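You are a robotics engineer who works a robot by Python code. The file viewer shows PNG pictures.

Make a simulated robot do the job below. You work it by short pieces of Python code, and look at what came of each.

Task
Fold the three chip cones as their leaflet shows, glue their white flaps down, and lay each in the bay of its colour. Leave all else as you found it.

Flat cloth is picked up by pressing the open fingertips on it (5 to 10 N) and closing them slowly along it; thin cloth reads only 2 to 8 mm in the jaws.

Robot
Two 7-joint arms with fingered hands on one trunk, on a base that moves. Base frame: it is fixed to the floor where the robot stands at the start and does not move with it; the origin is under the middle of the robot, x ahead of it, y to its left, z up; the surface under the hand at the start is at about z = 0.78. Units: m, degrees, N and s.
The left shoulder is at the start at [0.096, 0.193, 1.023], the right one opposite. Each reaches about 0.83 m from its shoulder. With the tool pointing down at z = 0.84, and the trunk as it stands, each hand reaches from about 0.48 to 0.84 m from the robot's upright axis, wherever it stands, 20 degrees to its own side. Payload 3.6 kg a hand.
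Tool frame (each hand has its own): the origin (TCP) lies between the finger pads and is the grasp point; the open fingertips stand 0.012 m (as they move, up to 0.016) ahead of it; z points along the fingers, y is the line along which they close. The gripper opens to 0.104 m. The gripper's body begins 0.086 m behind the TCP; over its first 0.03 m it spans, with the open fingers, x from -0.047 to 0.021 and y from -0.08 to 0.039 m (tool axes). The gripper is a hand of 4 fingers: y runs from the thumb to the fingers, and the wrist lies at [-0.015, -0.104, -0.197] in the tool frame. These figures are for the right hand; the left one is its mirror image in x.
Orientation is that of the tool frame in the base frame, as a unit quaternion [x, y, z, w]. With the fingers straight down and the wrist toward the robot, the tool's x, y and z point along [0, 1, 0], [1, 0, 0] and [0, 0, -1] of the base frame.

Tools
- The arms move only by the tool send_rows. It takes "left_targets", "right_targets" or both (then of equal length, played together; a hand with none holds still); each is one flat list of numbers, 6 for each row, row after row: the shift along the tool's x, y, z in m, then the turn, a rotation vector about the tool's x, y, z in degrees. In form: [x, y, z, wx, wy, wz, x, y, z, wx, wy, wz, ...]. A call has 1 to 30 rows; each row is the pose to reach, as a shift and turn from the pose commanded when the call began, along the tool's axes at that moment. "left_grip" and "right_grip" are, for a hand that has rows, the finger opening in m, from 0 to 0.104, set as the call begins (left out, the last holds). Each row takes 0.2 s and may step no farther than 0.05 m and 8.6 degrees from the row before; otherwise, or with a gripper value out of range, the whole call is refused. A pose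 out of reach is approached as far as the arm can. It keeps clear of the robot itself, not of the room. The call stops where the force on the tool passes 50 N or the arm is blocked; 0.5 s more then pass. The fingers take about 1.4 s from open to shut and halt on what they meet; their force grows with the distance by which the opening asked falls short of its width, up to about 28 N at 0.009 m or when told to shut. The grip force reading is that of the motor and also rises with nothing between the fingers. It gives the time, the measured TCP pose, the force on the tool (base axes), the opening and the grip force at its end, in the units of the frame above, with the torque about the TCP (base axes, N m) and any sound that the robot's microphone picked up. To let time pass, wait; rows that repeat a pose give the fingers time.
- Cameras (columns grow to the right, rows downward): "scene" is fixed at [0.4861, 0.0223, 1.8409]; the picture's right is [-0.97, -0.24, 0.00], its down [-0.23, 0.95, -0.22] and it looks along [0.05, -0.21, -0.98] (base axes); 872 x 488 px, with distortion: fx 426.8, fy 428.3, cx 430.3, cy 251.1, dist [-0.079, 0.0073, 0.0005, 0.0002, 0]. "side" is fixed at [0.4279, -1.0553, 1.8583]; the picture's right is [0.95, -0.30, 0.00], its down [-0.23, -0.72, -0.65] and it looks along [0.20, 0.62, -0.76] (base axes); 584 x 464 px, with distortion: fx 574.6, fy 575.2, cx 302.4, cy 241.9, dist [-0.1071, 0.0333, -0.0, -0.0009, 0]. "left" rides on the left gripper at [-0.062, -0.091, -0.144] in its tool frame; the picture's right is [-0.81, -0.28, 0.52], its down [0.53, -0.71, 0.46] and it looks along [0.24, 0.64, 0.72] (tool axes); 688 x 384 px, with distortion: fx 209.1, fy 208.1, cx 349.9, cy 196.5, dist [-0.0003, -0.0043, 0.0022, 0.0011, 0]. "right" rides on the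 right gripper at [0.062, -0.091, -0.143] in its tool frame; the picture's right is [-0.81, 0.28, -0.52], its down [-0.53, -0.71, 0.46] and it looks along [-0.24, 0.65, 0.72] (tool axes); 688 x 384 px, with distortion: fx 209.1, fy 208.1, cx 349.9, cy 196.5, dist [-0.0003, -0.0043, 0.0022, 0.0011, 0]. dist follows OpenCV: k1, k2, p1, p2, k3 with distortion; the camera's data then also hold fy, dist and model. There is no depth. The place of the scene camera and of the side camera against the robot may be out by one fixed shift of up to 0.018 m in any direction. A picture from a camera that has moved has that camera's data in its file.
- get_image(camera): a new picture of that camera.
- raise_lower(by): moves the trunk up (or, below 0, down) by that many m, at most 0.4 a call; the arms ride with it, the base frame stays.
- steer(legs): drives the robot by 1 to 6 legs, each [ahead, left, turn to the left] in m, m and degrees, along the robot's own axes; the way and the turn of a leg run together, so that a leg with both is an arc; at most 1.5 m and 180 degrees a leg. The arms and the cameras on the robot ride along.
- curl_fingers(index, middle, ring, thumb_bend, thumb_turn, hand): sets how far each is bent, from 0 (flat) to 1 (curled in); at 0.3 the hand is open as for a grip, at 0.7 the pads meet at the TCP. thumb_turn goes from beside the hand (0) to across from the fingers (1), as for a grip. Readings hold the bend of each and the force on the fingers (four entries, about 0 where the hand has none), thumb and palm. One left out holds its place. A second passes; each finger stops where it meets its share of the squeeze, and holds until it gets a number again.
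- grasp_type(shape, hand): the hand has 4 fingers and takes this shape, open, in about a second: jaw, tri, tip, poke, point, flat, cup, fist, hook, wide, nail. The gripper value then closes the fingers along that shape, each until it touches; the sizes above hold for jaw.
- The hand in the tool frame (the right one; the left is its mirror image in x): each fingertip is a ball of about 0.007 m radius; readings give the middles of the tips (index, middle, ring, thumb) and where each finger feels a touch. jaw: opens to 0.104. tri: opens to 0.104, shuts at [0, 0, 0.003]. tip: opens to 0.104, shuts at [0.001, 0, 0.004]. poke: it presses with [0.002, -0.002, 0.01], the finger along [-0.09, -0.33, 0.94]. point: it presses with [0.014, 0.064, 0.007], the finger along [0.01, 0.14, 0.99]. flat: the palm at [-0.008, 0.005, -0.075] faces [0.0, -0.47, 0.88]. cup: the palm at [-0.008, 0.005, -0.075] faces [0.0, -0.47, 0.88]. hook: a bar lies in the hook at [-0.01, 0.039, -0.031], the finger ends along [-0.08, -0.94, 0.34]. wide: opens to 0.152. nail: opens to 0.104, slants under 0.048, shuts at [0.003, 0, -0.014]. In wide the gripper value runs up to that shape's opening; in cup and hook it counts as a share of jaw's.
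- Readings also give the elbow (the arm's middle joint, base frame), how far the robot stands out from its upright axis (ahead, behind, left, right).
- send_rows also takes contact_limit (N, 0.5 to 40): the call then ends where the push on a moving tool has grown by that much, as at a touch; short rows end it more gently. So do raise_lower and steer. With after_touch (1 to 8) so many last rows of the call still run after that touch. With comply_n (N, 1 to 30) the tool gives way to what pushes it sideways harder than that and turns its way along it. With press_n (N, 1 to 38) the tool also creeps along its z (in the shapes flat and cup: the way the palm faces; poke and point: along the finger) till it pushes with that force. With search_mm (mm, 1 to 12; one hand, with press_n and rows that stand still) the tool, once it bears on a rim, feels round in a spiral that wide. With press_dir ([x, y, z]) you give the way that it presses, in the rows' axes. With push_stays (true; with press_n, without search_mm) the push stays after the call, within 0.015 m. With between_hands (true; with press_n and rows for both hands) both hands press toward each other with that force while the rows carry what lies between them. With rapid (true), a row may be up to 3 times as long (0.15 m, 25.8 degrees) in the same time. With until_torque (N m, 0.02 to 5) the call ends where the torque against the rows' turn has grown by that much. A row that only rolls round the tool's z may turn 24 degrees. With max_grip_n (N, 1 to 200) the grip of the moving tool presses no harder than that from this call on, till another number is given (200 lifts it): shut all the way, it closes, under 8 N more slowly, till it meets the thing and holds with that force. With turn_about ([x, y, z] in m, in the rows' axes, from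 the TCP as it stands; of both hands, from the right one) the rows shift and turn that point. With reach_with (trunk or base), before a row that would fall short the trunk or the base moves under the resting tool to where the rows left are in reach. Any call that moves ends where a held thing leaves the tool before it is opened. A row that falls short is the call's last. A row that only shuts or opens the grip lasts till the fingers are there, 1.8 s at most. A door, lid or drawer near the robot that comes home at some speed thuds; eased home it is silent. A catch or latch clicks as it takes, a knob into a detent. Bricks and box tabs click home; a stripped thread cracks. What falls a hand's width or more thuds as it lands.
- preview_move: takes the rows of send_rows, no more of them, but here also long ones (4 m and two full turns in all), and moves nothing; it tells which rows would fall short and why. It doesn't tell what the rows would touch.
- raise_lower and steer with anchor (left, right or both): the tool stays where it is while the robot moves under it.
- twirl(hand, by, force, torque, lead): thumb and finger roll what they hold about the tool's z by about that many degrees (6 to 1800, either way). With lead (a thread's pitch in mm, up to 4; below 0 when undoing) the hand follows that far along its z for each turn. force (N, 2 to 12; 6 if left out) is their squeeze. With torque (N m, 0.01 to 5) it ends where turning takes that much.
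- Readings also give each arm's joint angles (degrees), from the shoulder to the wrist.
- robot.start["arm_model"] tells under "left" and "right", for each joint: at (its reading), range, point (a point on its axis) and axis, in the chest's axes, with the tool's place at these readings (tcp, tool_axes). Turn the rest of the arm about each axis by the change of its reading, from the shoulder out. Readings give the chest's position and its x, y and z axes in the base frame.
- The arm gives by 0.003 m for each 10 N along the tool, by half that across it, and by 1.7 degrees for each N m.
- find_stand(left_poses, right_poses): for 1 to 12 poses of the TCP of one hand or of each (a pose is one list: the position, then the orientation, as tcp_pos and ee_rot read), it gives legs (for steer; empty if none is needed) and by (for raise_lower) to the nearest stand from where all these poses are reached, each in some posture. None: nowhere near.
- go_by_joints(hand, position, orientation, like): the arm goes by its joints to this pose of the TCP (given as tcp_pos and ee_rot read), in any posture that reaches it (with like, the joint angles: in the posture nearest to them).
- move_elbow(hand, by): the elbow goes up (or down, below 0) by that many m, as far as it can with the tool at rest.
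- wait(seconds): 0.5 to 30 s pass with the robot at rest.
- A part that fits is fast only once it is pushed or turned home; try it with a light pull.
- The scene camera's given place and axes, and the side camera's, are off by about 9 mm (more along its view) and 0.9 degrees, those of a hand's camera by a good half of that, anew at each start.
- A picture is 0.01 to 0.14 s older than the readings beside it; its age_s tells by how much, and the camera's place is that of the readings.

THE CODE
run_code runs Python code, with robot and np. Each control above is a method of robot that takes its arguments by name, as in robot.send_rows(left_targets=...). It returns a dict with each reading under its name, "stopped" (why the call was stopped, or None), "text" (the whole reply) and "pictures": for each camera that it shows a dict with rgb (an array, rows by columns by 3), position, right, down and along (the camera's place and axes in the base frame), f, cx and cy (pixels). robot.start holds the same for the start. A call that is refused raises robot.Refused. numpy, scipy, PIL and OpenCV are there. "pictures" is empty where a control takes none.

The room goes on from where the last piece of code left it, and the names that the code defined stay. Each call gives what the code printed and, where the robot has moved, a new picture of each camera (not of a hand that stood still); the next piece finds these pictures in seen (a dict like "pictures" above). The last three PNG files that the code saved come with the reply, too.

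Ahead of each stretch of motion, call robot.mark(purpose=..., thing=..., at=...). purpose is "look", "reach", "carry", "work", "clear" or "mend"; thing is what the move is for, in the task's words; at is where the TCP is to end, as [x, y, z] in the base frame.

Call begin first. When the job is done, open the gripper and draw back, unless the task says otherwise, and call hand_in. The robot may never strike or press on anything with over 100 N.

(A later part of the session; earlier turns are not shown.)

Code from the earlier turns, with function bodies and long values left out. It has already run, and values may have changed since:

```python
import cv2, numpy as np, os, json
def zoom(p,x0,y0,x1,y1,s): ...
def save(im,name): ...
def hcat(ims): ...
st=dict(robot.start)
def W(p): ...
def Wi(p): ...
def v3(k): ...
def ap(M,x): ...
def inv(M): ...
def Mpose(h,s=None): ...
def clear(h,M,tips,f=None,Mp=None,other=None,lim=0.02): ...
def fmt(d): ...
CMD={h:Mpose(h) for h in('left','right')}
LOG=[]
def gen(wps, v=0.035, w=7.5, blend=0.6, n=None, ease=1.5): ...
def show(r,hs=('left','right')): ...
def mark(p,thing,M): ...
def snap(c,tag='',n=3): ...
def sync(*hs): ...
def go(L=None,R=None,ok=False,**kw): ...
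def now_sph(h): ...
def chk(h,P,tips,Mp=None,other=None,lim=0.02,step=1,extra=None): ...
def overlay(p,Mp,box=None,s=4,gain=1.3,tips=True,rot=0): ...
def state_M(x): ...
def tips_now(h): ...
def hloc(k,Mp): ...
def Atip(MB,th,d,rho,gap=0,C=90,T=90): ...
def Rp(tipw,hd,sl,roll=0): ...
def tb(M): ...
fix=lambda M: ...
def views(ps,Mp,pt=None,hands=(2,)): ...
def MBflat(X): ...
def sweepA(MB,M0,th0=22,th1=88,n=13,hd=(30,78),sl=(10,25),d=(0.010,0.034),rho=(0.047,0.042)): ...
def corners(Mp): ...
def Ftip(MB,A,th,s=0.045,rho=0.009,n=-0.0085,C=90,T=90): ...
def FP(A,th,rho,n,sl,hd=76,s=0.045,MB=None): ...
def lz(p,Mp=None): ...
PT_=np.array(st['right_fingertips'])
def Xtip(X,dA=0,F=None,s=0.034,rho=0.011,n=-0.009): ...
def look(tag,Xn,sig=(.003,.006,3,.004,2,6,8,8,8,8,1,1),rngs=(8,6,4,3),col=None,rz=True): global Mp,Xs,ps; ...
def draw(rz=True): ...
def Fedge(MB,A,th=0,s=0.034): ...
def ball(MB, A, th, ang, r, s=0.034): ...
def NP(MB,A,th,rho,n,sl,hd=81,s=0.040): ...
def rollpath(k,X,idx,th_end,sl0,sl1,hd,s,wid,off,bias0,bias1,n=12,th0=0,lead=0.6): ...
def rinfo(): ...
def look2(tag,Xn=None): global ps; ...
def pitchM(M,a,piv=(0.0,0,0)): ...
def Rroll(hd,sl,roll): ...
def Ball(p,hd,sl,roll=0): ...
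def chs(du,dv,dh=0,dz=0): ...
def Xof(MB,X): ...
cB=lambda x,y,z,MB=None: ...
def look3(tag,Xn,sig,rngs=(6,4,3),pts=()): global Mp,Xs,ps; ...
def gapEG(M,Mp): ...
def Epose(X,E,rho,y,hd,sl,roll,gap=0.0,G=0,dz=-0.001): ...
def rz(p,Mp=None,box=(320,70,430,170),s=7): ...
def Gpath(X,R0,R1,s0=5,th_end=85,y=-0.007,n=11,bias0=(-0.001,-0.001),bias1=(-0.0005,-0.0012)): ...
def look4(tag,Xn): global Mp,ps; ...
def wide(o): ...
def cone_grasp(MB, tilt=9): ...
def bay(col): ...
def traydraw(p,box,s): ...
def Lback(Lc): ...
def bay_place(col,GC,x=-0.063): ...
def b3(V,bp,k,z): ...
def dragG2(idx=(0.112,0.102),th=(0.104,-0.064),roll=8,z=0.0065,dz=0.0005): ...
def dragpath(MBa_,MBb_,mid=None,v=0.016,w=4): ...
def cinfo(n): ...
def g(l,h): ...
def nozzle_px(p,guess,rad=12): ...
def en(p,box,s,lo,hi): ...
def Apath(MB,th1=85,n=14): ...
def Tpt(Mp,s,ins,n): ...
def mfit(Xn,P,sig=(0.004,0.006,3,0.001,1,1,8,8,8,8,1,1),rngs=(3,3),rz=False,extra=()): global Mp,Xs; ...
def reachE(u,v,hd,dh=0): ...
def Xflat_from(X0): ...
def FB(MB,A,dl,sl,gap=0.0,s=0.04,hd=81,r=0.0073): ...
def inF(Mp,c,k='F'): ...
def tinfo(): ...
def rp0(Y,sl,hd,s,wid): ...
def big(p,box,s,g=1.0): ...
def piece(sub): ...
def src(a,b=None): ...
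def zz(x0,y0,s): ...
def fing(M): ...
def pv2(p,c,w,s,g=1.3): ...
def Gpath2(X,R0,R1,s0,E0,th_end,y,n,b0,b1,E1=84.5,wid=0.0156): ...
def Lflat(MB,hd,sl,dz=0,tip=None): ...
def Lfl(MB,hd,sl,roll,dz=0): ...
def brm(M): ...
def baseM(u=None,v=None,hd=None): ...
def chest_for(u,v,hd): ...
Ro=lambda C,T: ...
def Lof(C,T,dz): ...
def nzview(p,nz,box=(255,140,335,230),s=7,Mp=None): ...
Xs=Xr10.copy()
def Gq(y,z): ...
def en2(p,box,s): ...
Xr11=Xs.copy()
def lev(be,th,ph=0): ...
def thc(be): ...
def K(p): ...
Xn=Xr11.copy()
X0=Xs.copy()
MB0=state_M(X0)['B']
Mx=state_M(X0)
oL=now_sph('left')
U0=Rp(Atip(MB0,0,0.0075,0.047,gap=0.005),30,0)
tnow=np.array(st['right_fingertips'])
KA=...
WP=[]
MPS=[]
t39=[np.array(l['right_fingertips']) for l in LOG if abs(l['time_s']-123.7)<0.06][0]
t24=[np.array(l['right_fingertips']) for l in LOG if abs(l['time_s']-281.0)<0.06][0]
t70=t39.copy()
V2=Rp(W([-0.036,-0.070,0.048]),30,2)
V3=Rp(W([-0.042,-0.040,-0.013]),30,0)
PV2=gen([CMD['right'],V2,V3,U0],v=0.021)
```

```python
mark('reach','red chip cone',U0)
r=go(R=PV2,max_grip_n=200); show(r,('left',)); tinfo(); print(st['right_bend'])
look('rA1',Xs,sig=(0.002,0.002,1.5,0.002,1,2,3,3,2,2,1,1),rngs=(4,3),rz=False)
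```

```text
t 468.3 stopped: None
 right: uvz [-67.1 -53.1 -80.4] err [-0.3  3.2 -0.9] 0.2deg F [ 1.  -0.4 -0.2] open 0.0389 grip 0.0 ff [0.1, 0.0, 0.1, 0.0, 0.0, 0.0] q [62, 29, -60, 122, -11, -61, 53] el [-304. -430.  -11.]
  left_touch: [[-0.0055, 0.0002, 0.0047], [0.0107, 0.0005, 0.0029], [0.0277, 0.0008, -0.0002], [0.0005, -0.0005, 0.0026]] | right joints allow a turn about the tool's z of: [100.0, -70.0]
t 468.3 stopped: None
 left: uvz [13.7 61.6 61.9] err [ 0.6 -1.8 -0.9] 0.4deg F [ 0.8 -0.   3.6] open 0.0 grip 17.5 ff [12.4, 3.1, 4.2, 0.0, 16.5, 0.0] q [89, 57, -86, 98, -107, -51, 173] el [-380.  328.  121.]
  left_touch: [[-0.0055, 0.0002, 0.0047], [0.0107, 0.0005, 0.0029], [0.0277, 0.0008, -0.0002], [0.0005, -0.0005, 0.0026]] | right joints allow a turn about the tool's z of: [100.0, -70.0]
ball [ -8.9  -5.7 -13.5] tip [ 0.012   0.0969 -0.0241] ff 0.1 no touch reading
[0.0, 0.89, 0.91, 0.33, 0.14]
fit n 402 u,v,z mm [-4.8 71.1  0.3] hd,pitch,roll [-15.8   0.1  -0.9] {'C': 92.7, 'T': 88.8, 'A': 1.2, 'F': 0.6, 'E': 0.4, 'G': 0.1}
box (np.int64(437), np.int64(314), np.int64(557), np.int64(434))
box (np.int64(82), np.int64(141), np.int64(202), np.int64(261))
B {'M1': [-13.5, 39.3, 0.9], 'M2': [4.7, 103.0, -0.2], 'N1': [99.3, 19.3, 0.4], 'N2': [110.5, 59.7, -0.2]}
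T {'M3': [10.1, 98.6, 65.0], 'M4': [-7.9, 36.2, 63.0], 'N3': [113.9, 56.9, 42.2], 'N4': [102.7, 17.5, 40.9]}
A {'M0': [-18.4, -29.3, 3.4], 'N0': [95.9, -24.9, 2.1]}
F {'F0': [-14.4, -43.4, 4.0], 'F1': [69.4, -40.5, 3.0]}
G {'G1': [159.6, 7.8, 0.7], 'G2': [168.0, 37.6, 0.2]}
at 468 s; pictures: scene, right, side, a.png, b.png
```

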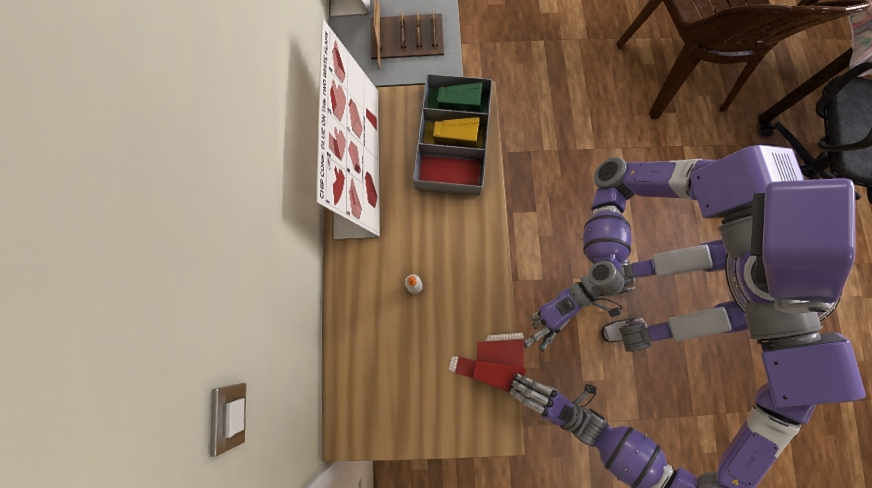

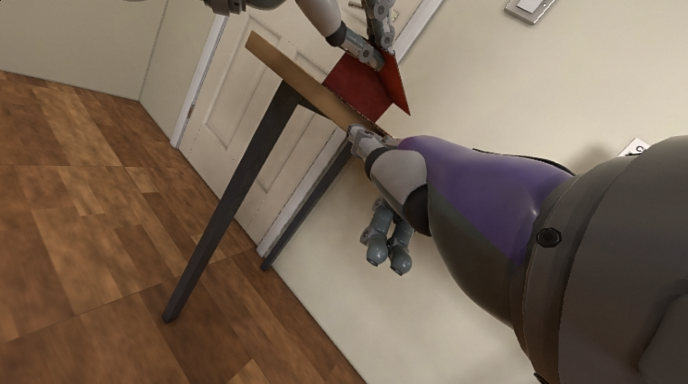

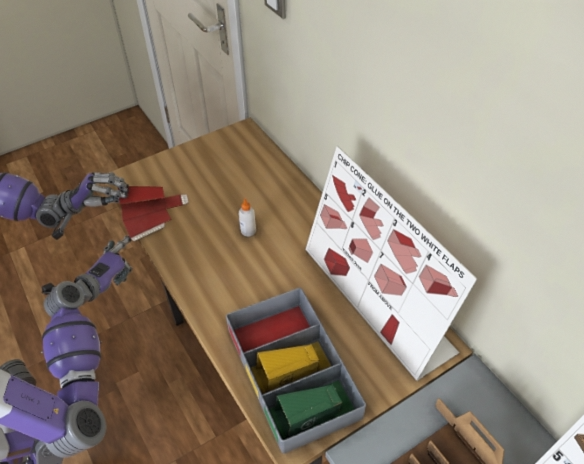

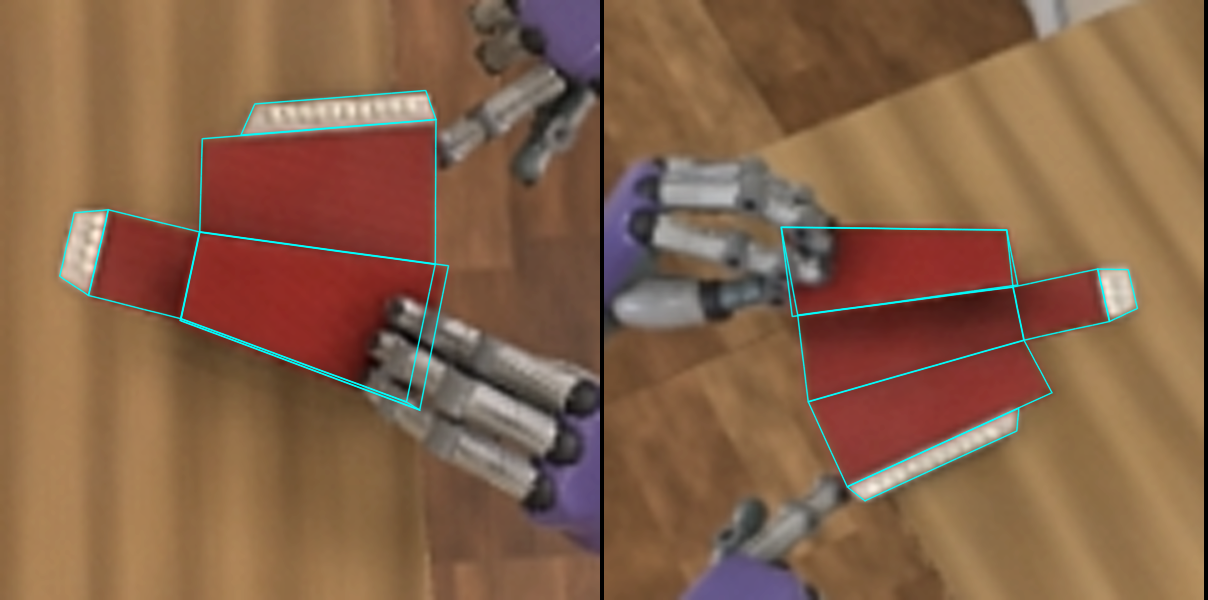

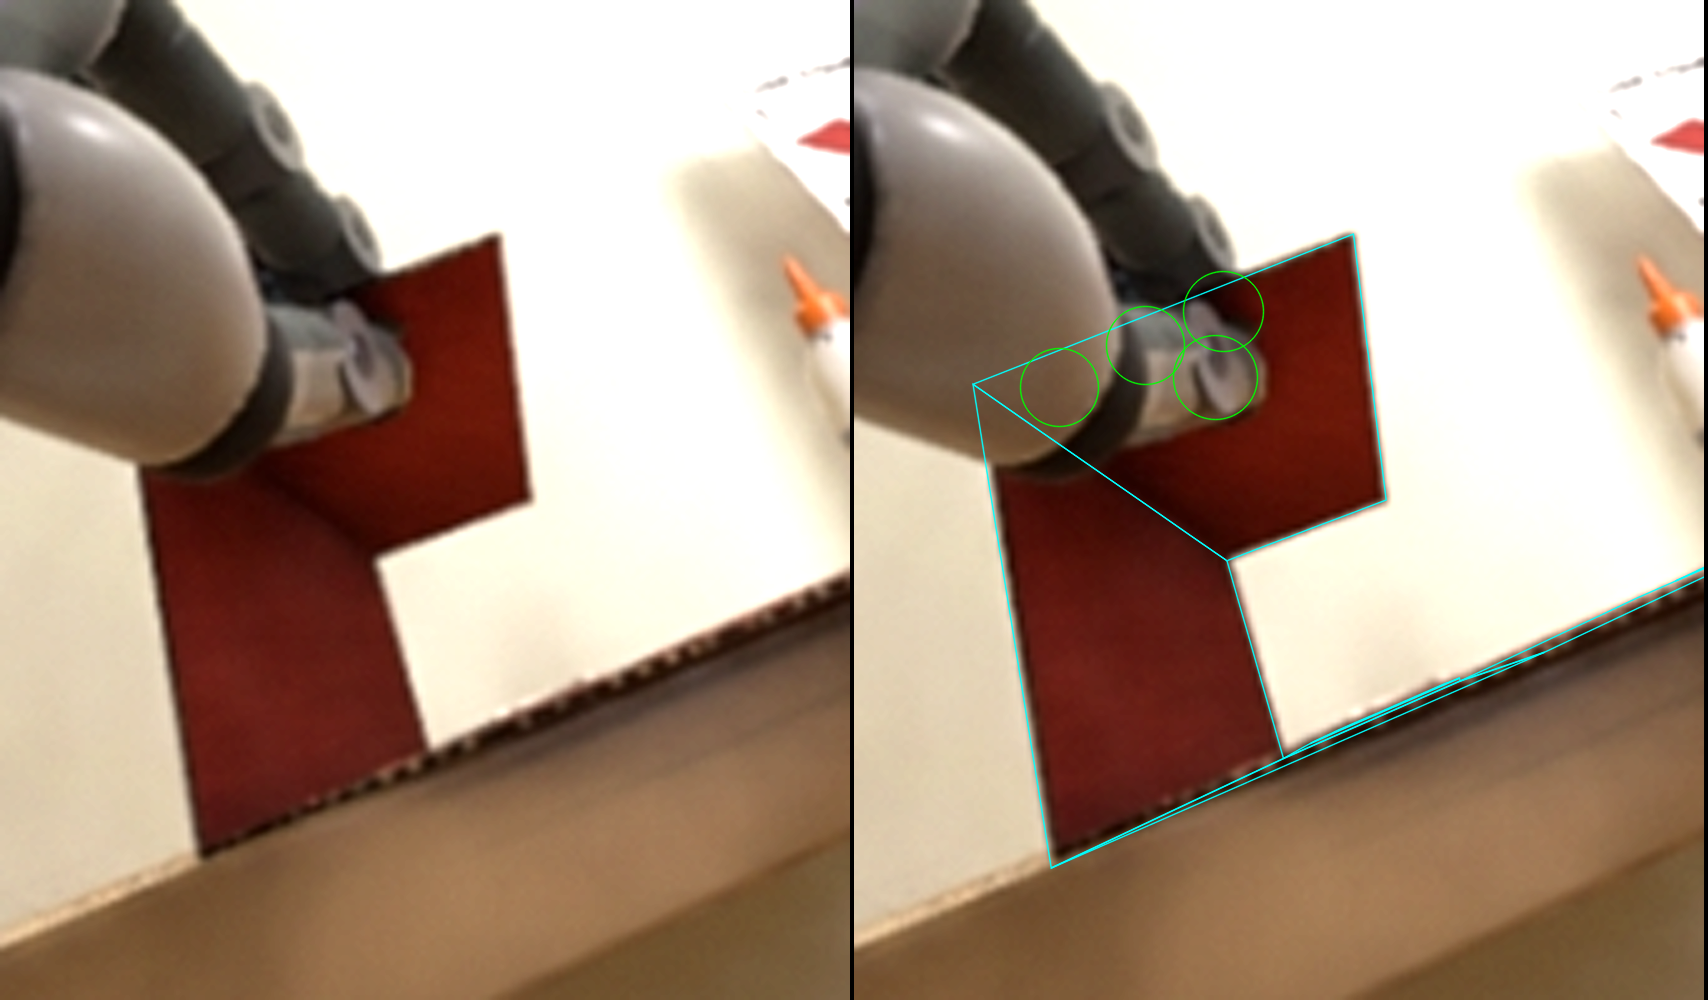

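```python
sync('right')
PA=gen([CMD['right']]+WP[1:],v=0.0115,w=4.5); print(len(PA)); chk('right',PA,PT_,other=now_sph('left'))
print([(Wi(ap(m,PT_[0]))*1e3).round(0).tolist() for m in PA])
mark('work','red chip cone: fold side up',PA[-1])
r=go(R=PA); show(r,('left',)); tinfo()
ps=[snap(c,'rA2') for c in ('scene','side','left','right')]
Mp=lev(29,thc(29)); Xs=Xof(Mp['B'],np.r_[X0[:6],X0[6]+29,X0[7],thc(29),0,0,0]); draw(rz=True)
```

```text
17
right 17 rows margin 19 maxstep 9 (array([ 62.,  29., -59., 123., -10., -61.,  52.]), array([ 91.,  25., -39.,  84.,  84., -70., -37.]))
    table:2(idx7@1)
[[-10.0, -7.0, -10.0], [-9.0, -11.0, -1.0], [-8.0, -14.0, 8.0], [-6.0, -15.0, 16.0], [-3.0, -15.0, 24.0], [-1.0, -16.0, 31.0], [2.0, -16.0, 39.0], [5.0, -15.0, 45.0], [8.0, -14.0, 52.0], [13.0, -13.0, 58.0], [16.0, -11.0, 64.0], [20.0, -9.0, 71.0], [23.0, -5.0, 77.0], [27.0, -1.0, 83.0], [30.0, 2.0, 88.0], [34.0, 5.0, 89.0], [36.0, 7.0, 90.0]]
t 472.1 stopped: None
 right: uvz [ 34.8 -78.4  37.9] err [ 0.1 -1.1  1.1] 0.2deg F [ 0.  -1.   0.1] open 0.0384 grip 0.8 ff [1.2, 0.0, 0.0, 0.0, 0.0, 0.0] q [106, 36, -67, 84, 104, -52, -39] el [-178. -443.  157.]
  left_touch: [[-0.0048, 0.0001, 0.0053], [0.0114, 0.0008, 0.0033], [0.0274, 0.0009, -0.0001], [0.0006, -0.0013, 0.0027]] | right_touch: [[0.0097, 0.1042, -0.0241], -, -, -] | right joints allow a turn about the tool's z of: [220.0, -80.0]
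t 472.1 stopped: None
 left: uvz [13.7 64.3 62.2] err [ 0.6  0.9 -0.6] 0.2deg F [1.1 1.8 3.2] open 0.0 grip 18.5 ff [12.5, 3.5, 3.6, 0.0, 16.4, 0.0] q [89, 57, -86, 98, -107, -51, 173] el [-380.  328.  121.]
  left_touch: [[-0.0048, 0.0001, 0.0053], [0.0114, 0.0008, 0.0033], [0.0274, 0.0009, -0.0001], [0.0006, -0.0013, 0.0027]] | right_touch: [[0.0097, 0.1042, -0.0241], -, -, -] | right joints allow a turn about the tool's z of: [220.0, -80.0]
ball [35.7  7.1 89.8] tip [ 0.0124  0.0966 -0.0229] ff 1.2 touch along/up/side 6.1 4.6 -2.7
box (np.int64(436), np.int64(320), np.int64(556), np.int64(440))
box (np.int64(81), np.int64(135), np.int64(201), np.int64(255))
B {'M1': [-10.3, 47.1, 32.9], 'M2': [5.1, 103.0, 1.0], 'N1': [101.2, 23.5, 21.2], 'N2': [110.6, 59.0, 1.0]}
T {'M3': [10.4, 98.4, 66.2], 'M4': [-8.0, 36.1, 64.3], 'N3': [113.9, 56.1, 43.5], 'N4': [102.5, 16.7, 42.2]}
A {'M0': [-1.5, 22.5, 96.6], 'N0': [106.6, 7.8, 62.3]}
F {'F0': [5.1, 16.7, 108.4], 'F1': [84.4, 5.8, 83.5]}
G {'G1': [160.8, 10.2, 15.3], 'G2': [167.9, 36.3, 0.4]}
at 472 s; pictures: scene, right, side, a.png, b.png, c.png
```

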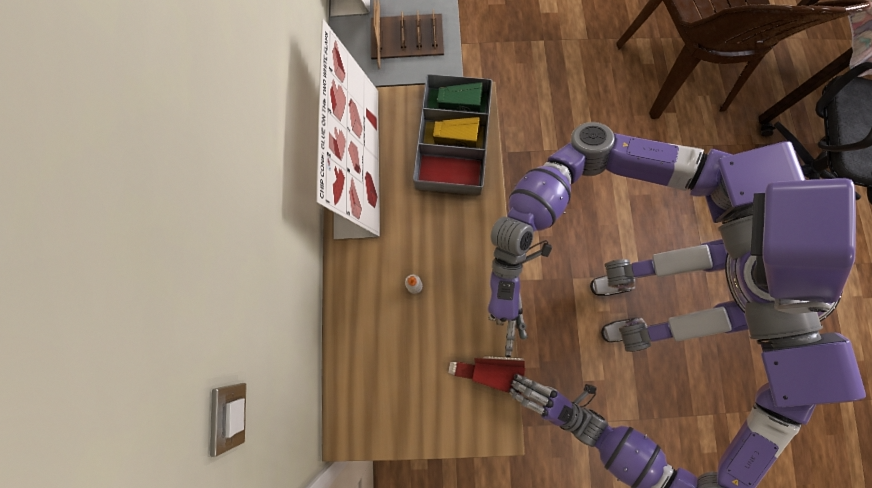

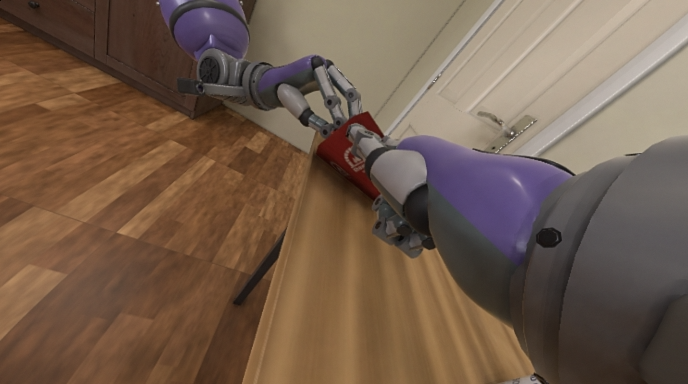

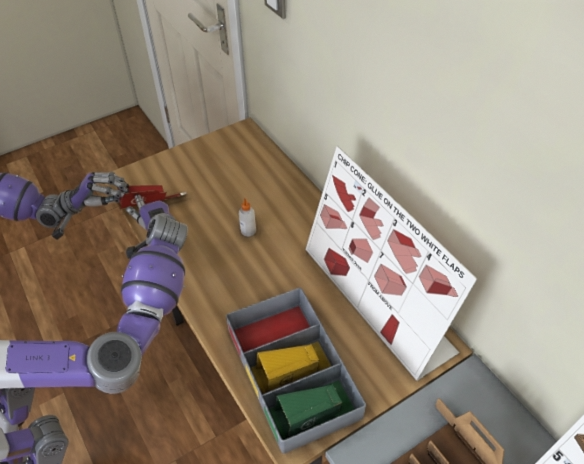

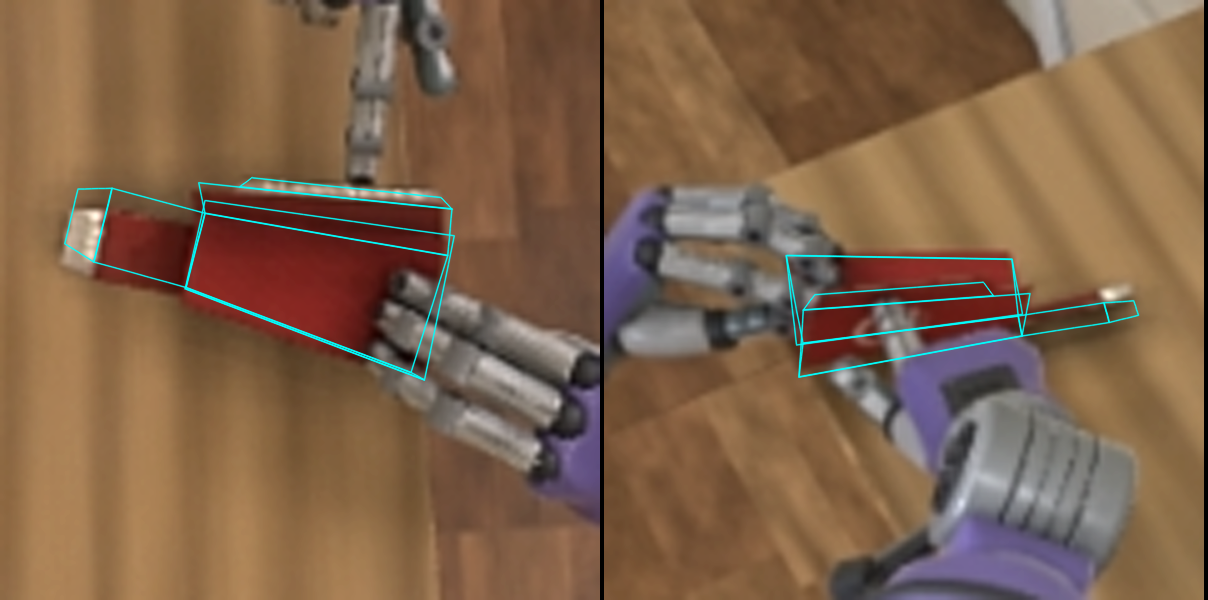

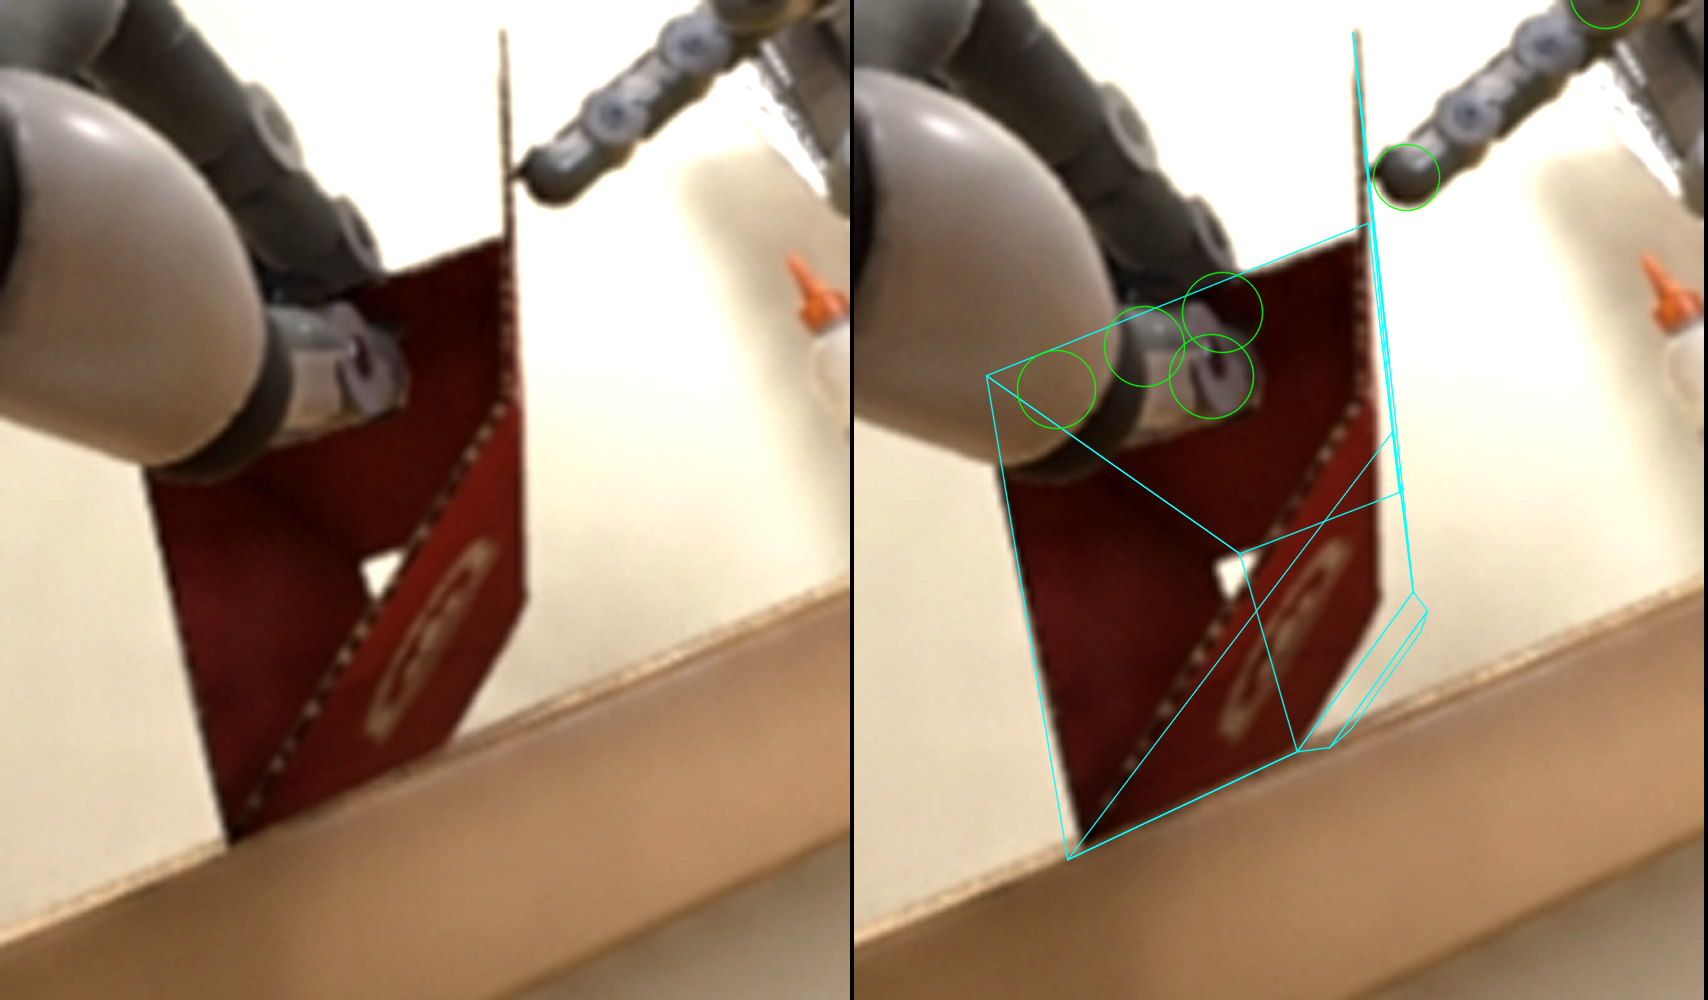

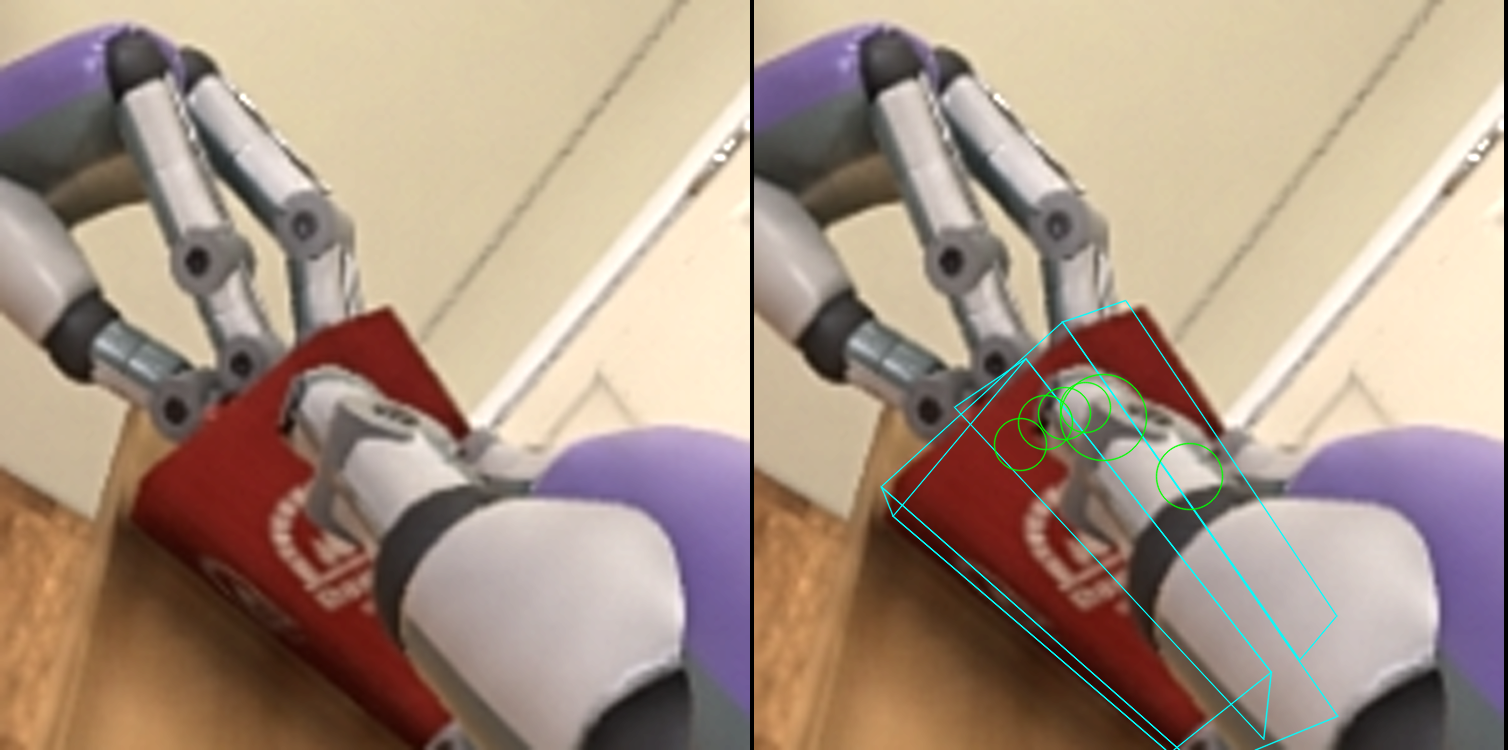

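```python
Xn=Xs.copy(); Mp_=lev(33,thc(33)); Xn=Xof(Mp_['B'],np.r_[X0[:6],X0[6]+33,X0[7],thc(33),0,0,0]); Xn[2]+=3
mfit(Xn,dict(M2=(230,846),M1=(515,397),N1=(527,600),F0=(503,30),M4=(502,238),N3=(362,560)),sig=(0.004,0.005,4,0.005,3,6,8,5,8,5,3,1),rngs=(4,3),rz=True)
Mr=Mpose('right'); c=ap(Mr,st['right_fingertips'][0]); tch=ap(Mr,st['right_touch'][0])
print('ball in F',(inF(Mp,c)*1e3).round(1),'touch',(inF(Mp,tch)*1e3).round(1),(Wi(tch)*1e3).round(1))
print('edge',(Wi(hloc('F',Mp)(0.04,0.0145,0))*1e3).round(1),'T edge',(Wi(Tpt(Mp,0.04,0,0))*1e3).round(1),(inF(Mp,Tpt(Mp,0.04,0,0))*1e3).round(1))
Ml=Mpose('left'); print([(ap(inv(Mp['T']),ap(Ml,t))*1e3).round(1) for t in st['left_fingertips']])
```

```text
fit n 288 u,v,z mm [-3.8 74.2 20.4] hd,pitch,roll [-14.    4.6 -34.2] {'C': 123.1, 'T': 93.0, 'A': 34.3, 'F': 0.0, 'E': 1.3, 'G': 0.0}
box (np.int64(436), np.int64(322), np.int64(556), np.int64(442))
box (np.int64(81), np.int64(134), np.int64(201), np.int64(254))
B {'M1': [-8.6, 47.3, 38.8], 'M2': [1.9, 101.1, 1.7], 'N1': [103.5, 29.3, 23.2], 'N2': [109.8, 63.5, -0.2]}
T {'M3': [9.7, 100.0, 66.8], 'M4': [-6.0, 37.1, 63.5], 'N3': [114.7, 62.8, 42.2], 'N4': [105.0, 23.0, 40.1]}
A {'M0': [2.8, 19.5, 100.7], 'N0': [110.6, 11.4, 63.2]}
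F {'F0': [10.0, 13.3, 112.0], 'F1': [89.0, 7.3, 84.7]}
G {'G1': [163.7, 19.7, 16.5], 'G2': [168.6, 44.9, -0.9]}
ball in F [35.4  4.6 -8.8] touch [37.4  6.1 -1. ] [39.4 13.4 93.4]
edge [ 44.4  10.6 100.2] T edge [32.8 32.1 55.3] [ 42.3 -36.6   0.6]
[array([ 44.8, 126.8,  -5.3]), array([ 40.9, 112.1,  -5.6]), array([36.9, 94.6, -5.6]), array([ 43. , 122.2,   5.6])]
at 472 s; pictures: a.png, b.png, c.png
```

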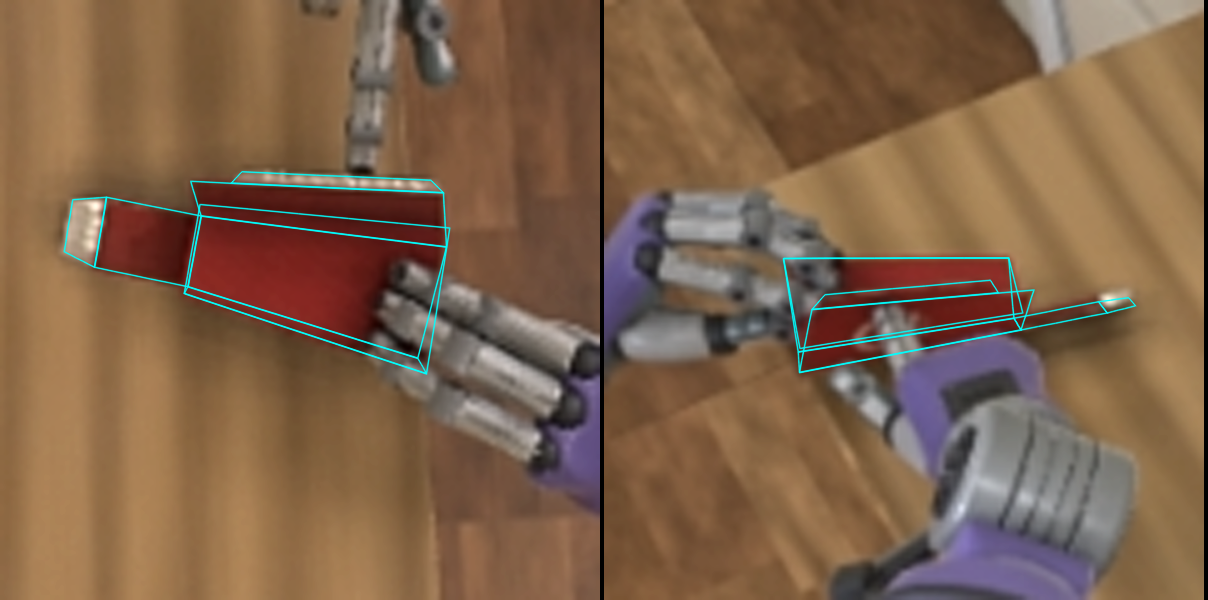

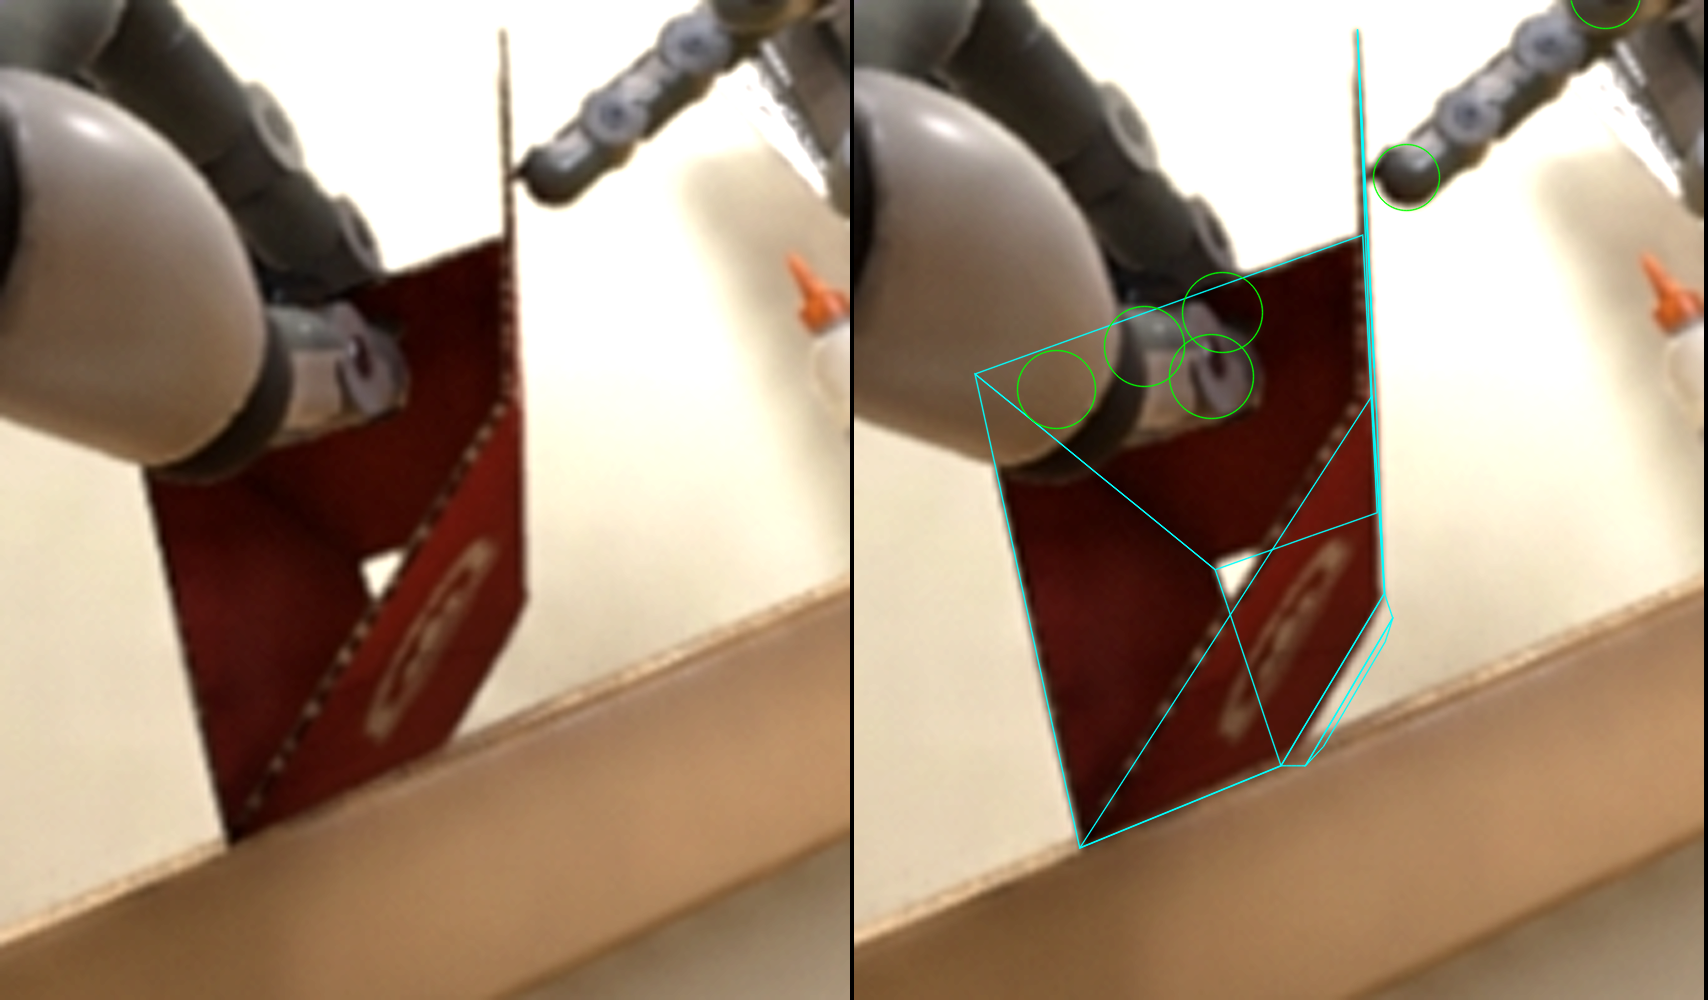

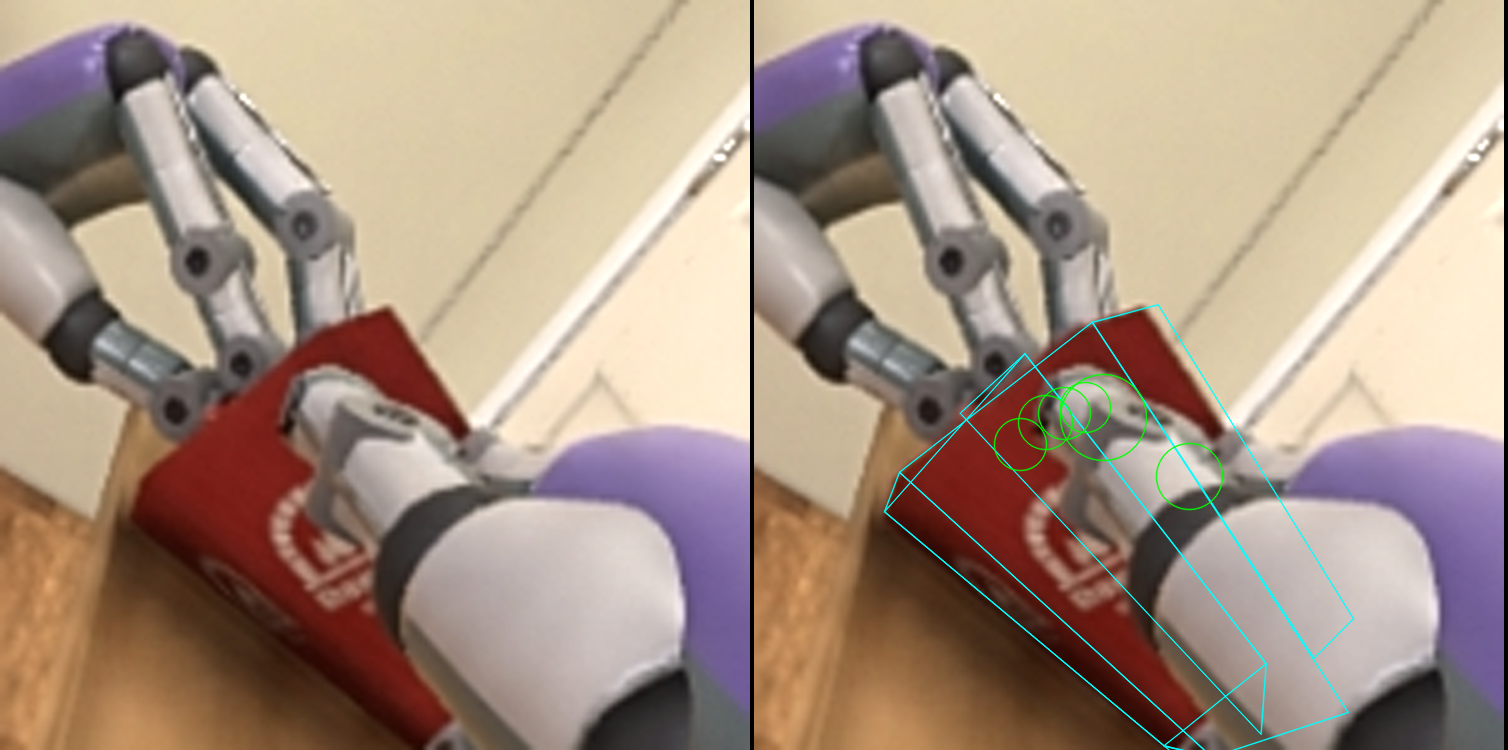

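```python
XA1=Xs.copy(); MpA=state_M(XA1); fF=hloc('F',MpA); b0=inF(MpA,c)
Rc=CMD['right']
def mv(M,d): M=M.copy(); M[:3,3]+=d; return M
WU=[Rc]+[mv(Rc,fF(*p)-fF(*b0)) for p in ((0.0352,0.013,-0.0091),(0.035,0.0165,-0.0078),(0.035,0.0187,-0.0063))]
PUp=gen(WU,n=6); print([(Wi(ap(m,PT_[0]))*1e3).round(1).tolist() for m in PUp])
mark('work','red chip cone: fold side up',PUp[-1])
r=go(R=PUp); tinfo(); show(r,('left',))
ps=[snap(c_,'rA3') for c_ in ('scene','side','left','right')]
draw(rz=False)
big_=np.clip(zoom(ps[2],350,160,430,240,10)*1.0,0,255).astype(np.uint8)
save(hcat([big_,overlay(ps[2],Mp,box=(350,160,430,240),s=10,gain=1.0)]),'c.png')
```

```text
[[35.8, 6.8, 91.0], [36.5, 5.4, 93.7], [37.3, 4.0, 96.4], [38.1, 3.4, 99.4], [39.1, 3.5, 102.4], [39.4, 3.7, 103.3]]
t 473.6 stopped: None
 right: uvz [ 38.4 -83.7  51.1] err [-0.2 -2.8  1. ] 0.3deg F [-0.1 -0.1  1. ] open 0.039 grip 0.1 ff [0.5, 0.0, 0.0, 0.0, 0.0, 0.0] q [109, 36, -68, 84, 106, -52, -39] el [-176. -449.  167.]
  left_touch: [[-0.0045, 0.0004, 0.0055], [0.0111, 0.0005, 0.0032], [0.0282, 0.0015, 0.0004], [0.0014, -0.0006, 0.0029]] | right_touch: [[0.0129, 0.0995, -0.0188], -, -, -] | right joints allow a turn about the tool's z of: [220.0, -70.0]
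ball [ 39.7   0.4 104.5] tip [ 0.0119  0.0958 -0.0245] ff 0.5 touch along/up/side 5.9 -3.3 1.0
t 473.6 stopped: None
 left: uvz [13.1 63.2 61.8] err [-0.  -0.2 -1. ] 0.3deg F [0.6 0.2 2.2] open 0.0 grip 17.8 ff [12.1, 3.6, 3.0, 0.1, 16.2, 0.0] q [89, 57, -86, 98, -107, -51, 173] el [-380.  328.  121.]
  left_touch: [[-0.0045, 0.0004, 0.0055], [0.0111, 0.0005, 0.0032], [0.0282, 0.0015, 0.0004], [0.0014, -0.0006, 0.0029]] | right_touch: [[0.0129, 0.0995, -0.0188], -, -, -] | right joints allow a turn about the tool's z of: [220.0, -70.0]
box (np.int64(436), np.int64(322), np.int64(556), np.int64(442))
box (np.int64(81), np.int64(134), np.int64(201), np.int64(254))
B {'M1': [-8.6, 47.3, 38.8], 'M2': [1.9, 101.1, 1.7], 'N1': [103.5, 29.3, 23.2], 'N2': [109.8, 63.5, -0.2]}
T {'M3': [9.7, 100.0, 66.8], 'M4': [-6.0, 37.1, 63.5], 'N3': [114.7, 62.8, 42.2], 'N4': [105.0, 23.0, 40.1]}
A {'M0': [2.8, 19.5, 100.7], 'N0': [110.6, 11.4, 63.2]}
F {'F0': [10.0, 13.3, 112.0], 'F1': [89.0, 7.3, 84.7]}
G {'G1': [163.7, 19.7, 16.5], 'G2': [168.6, 44.9, -0.9]}
at 474 s; pictures: scene, right, side, a.png, b.png, c.png
```

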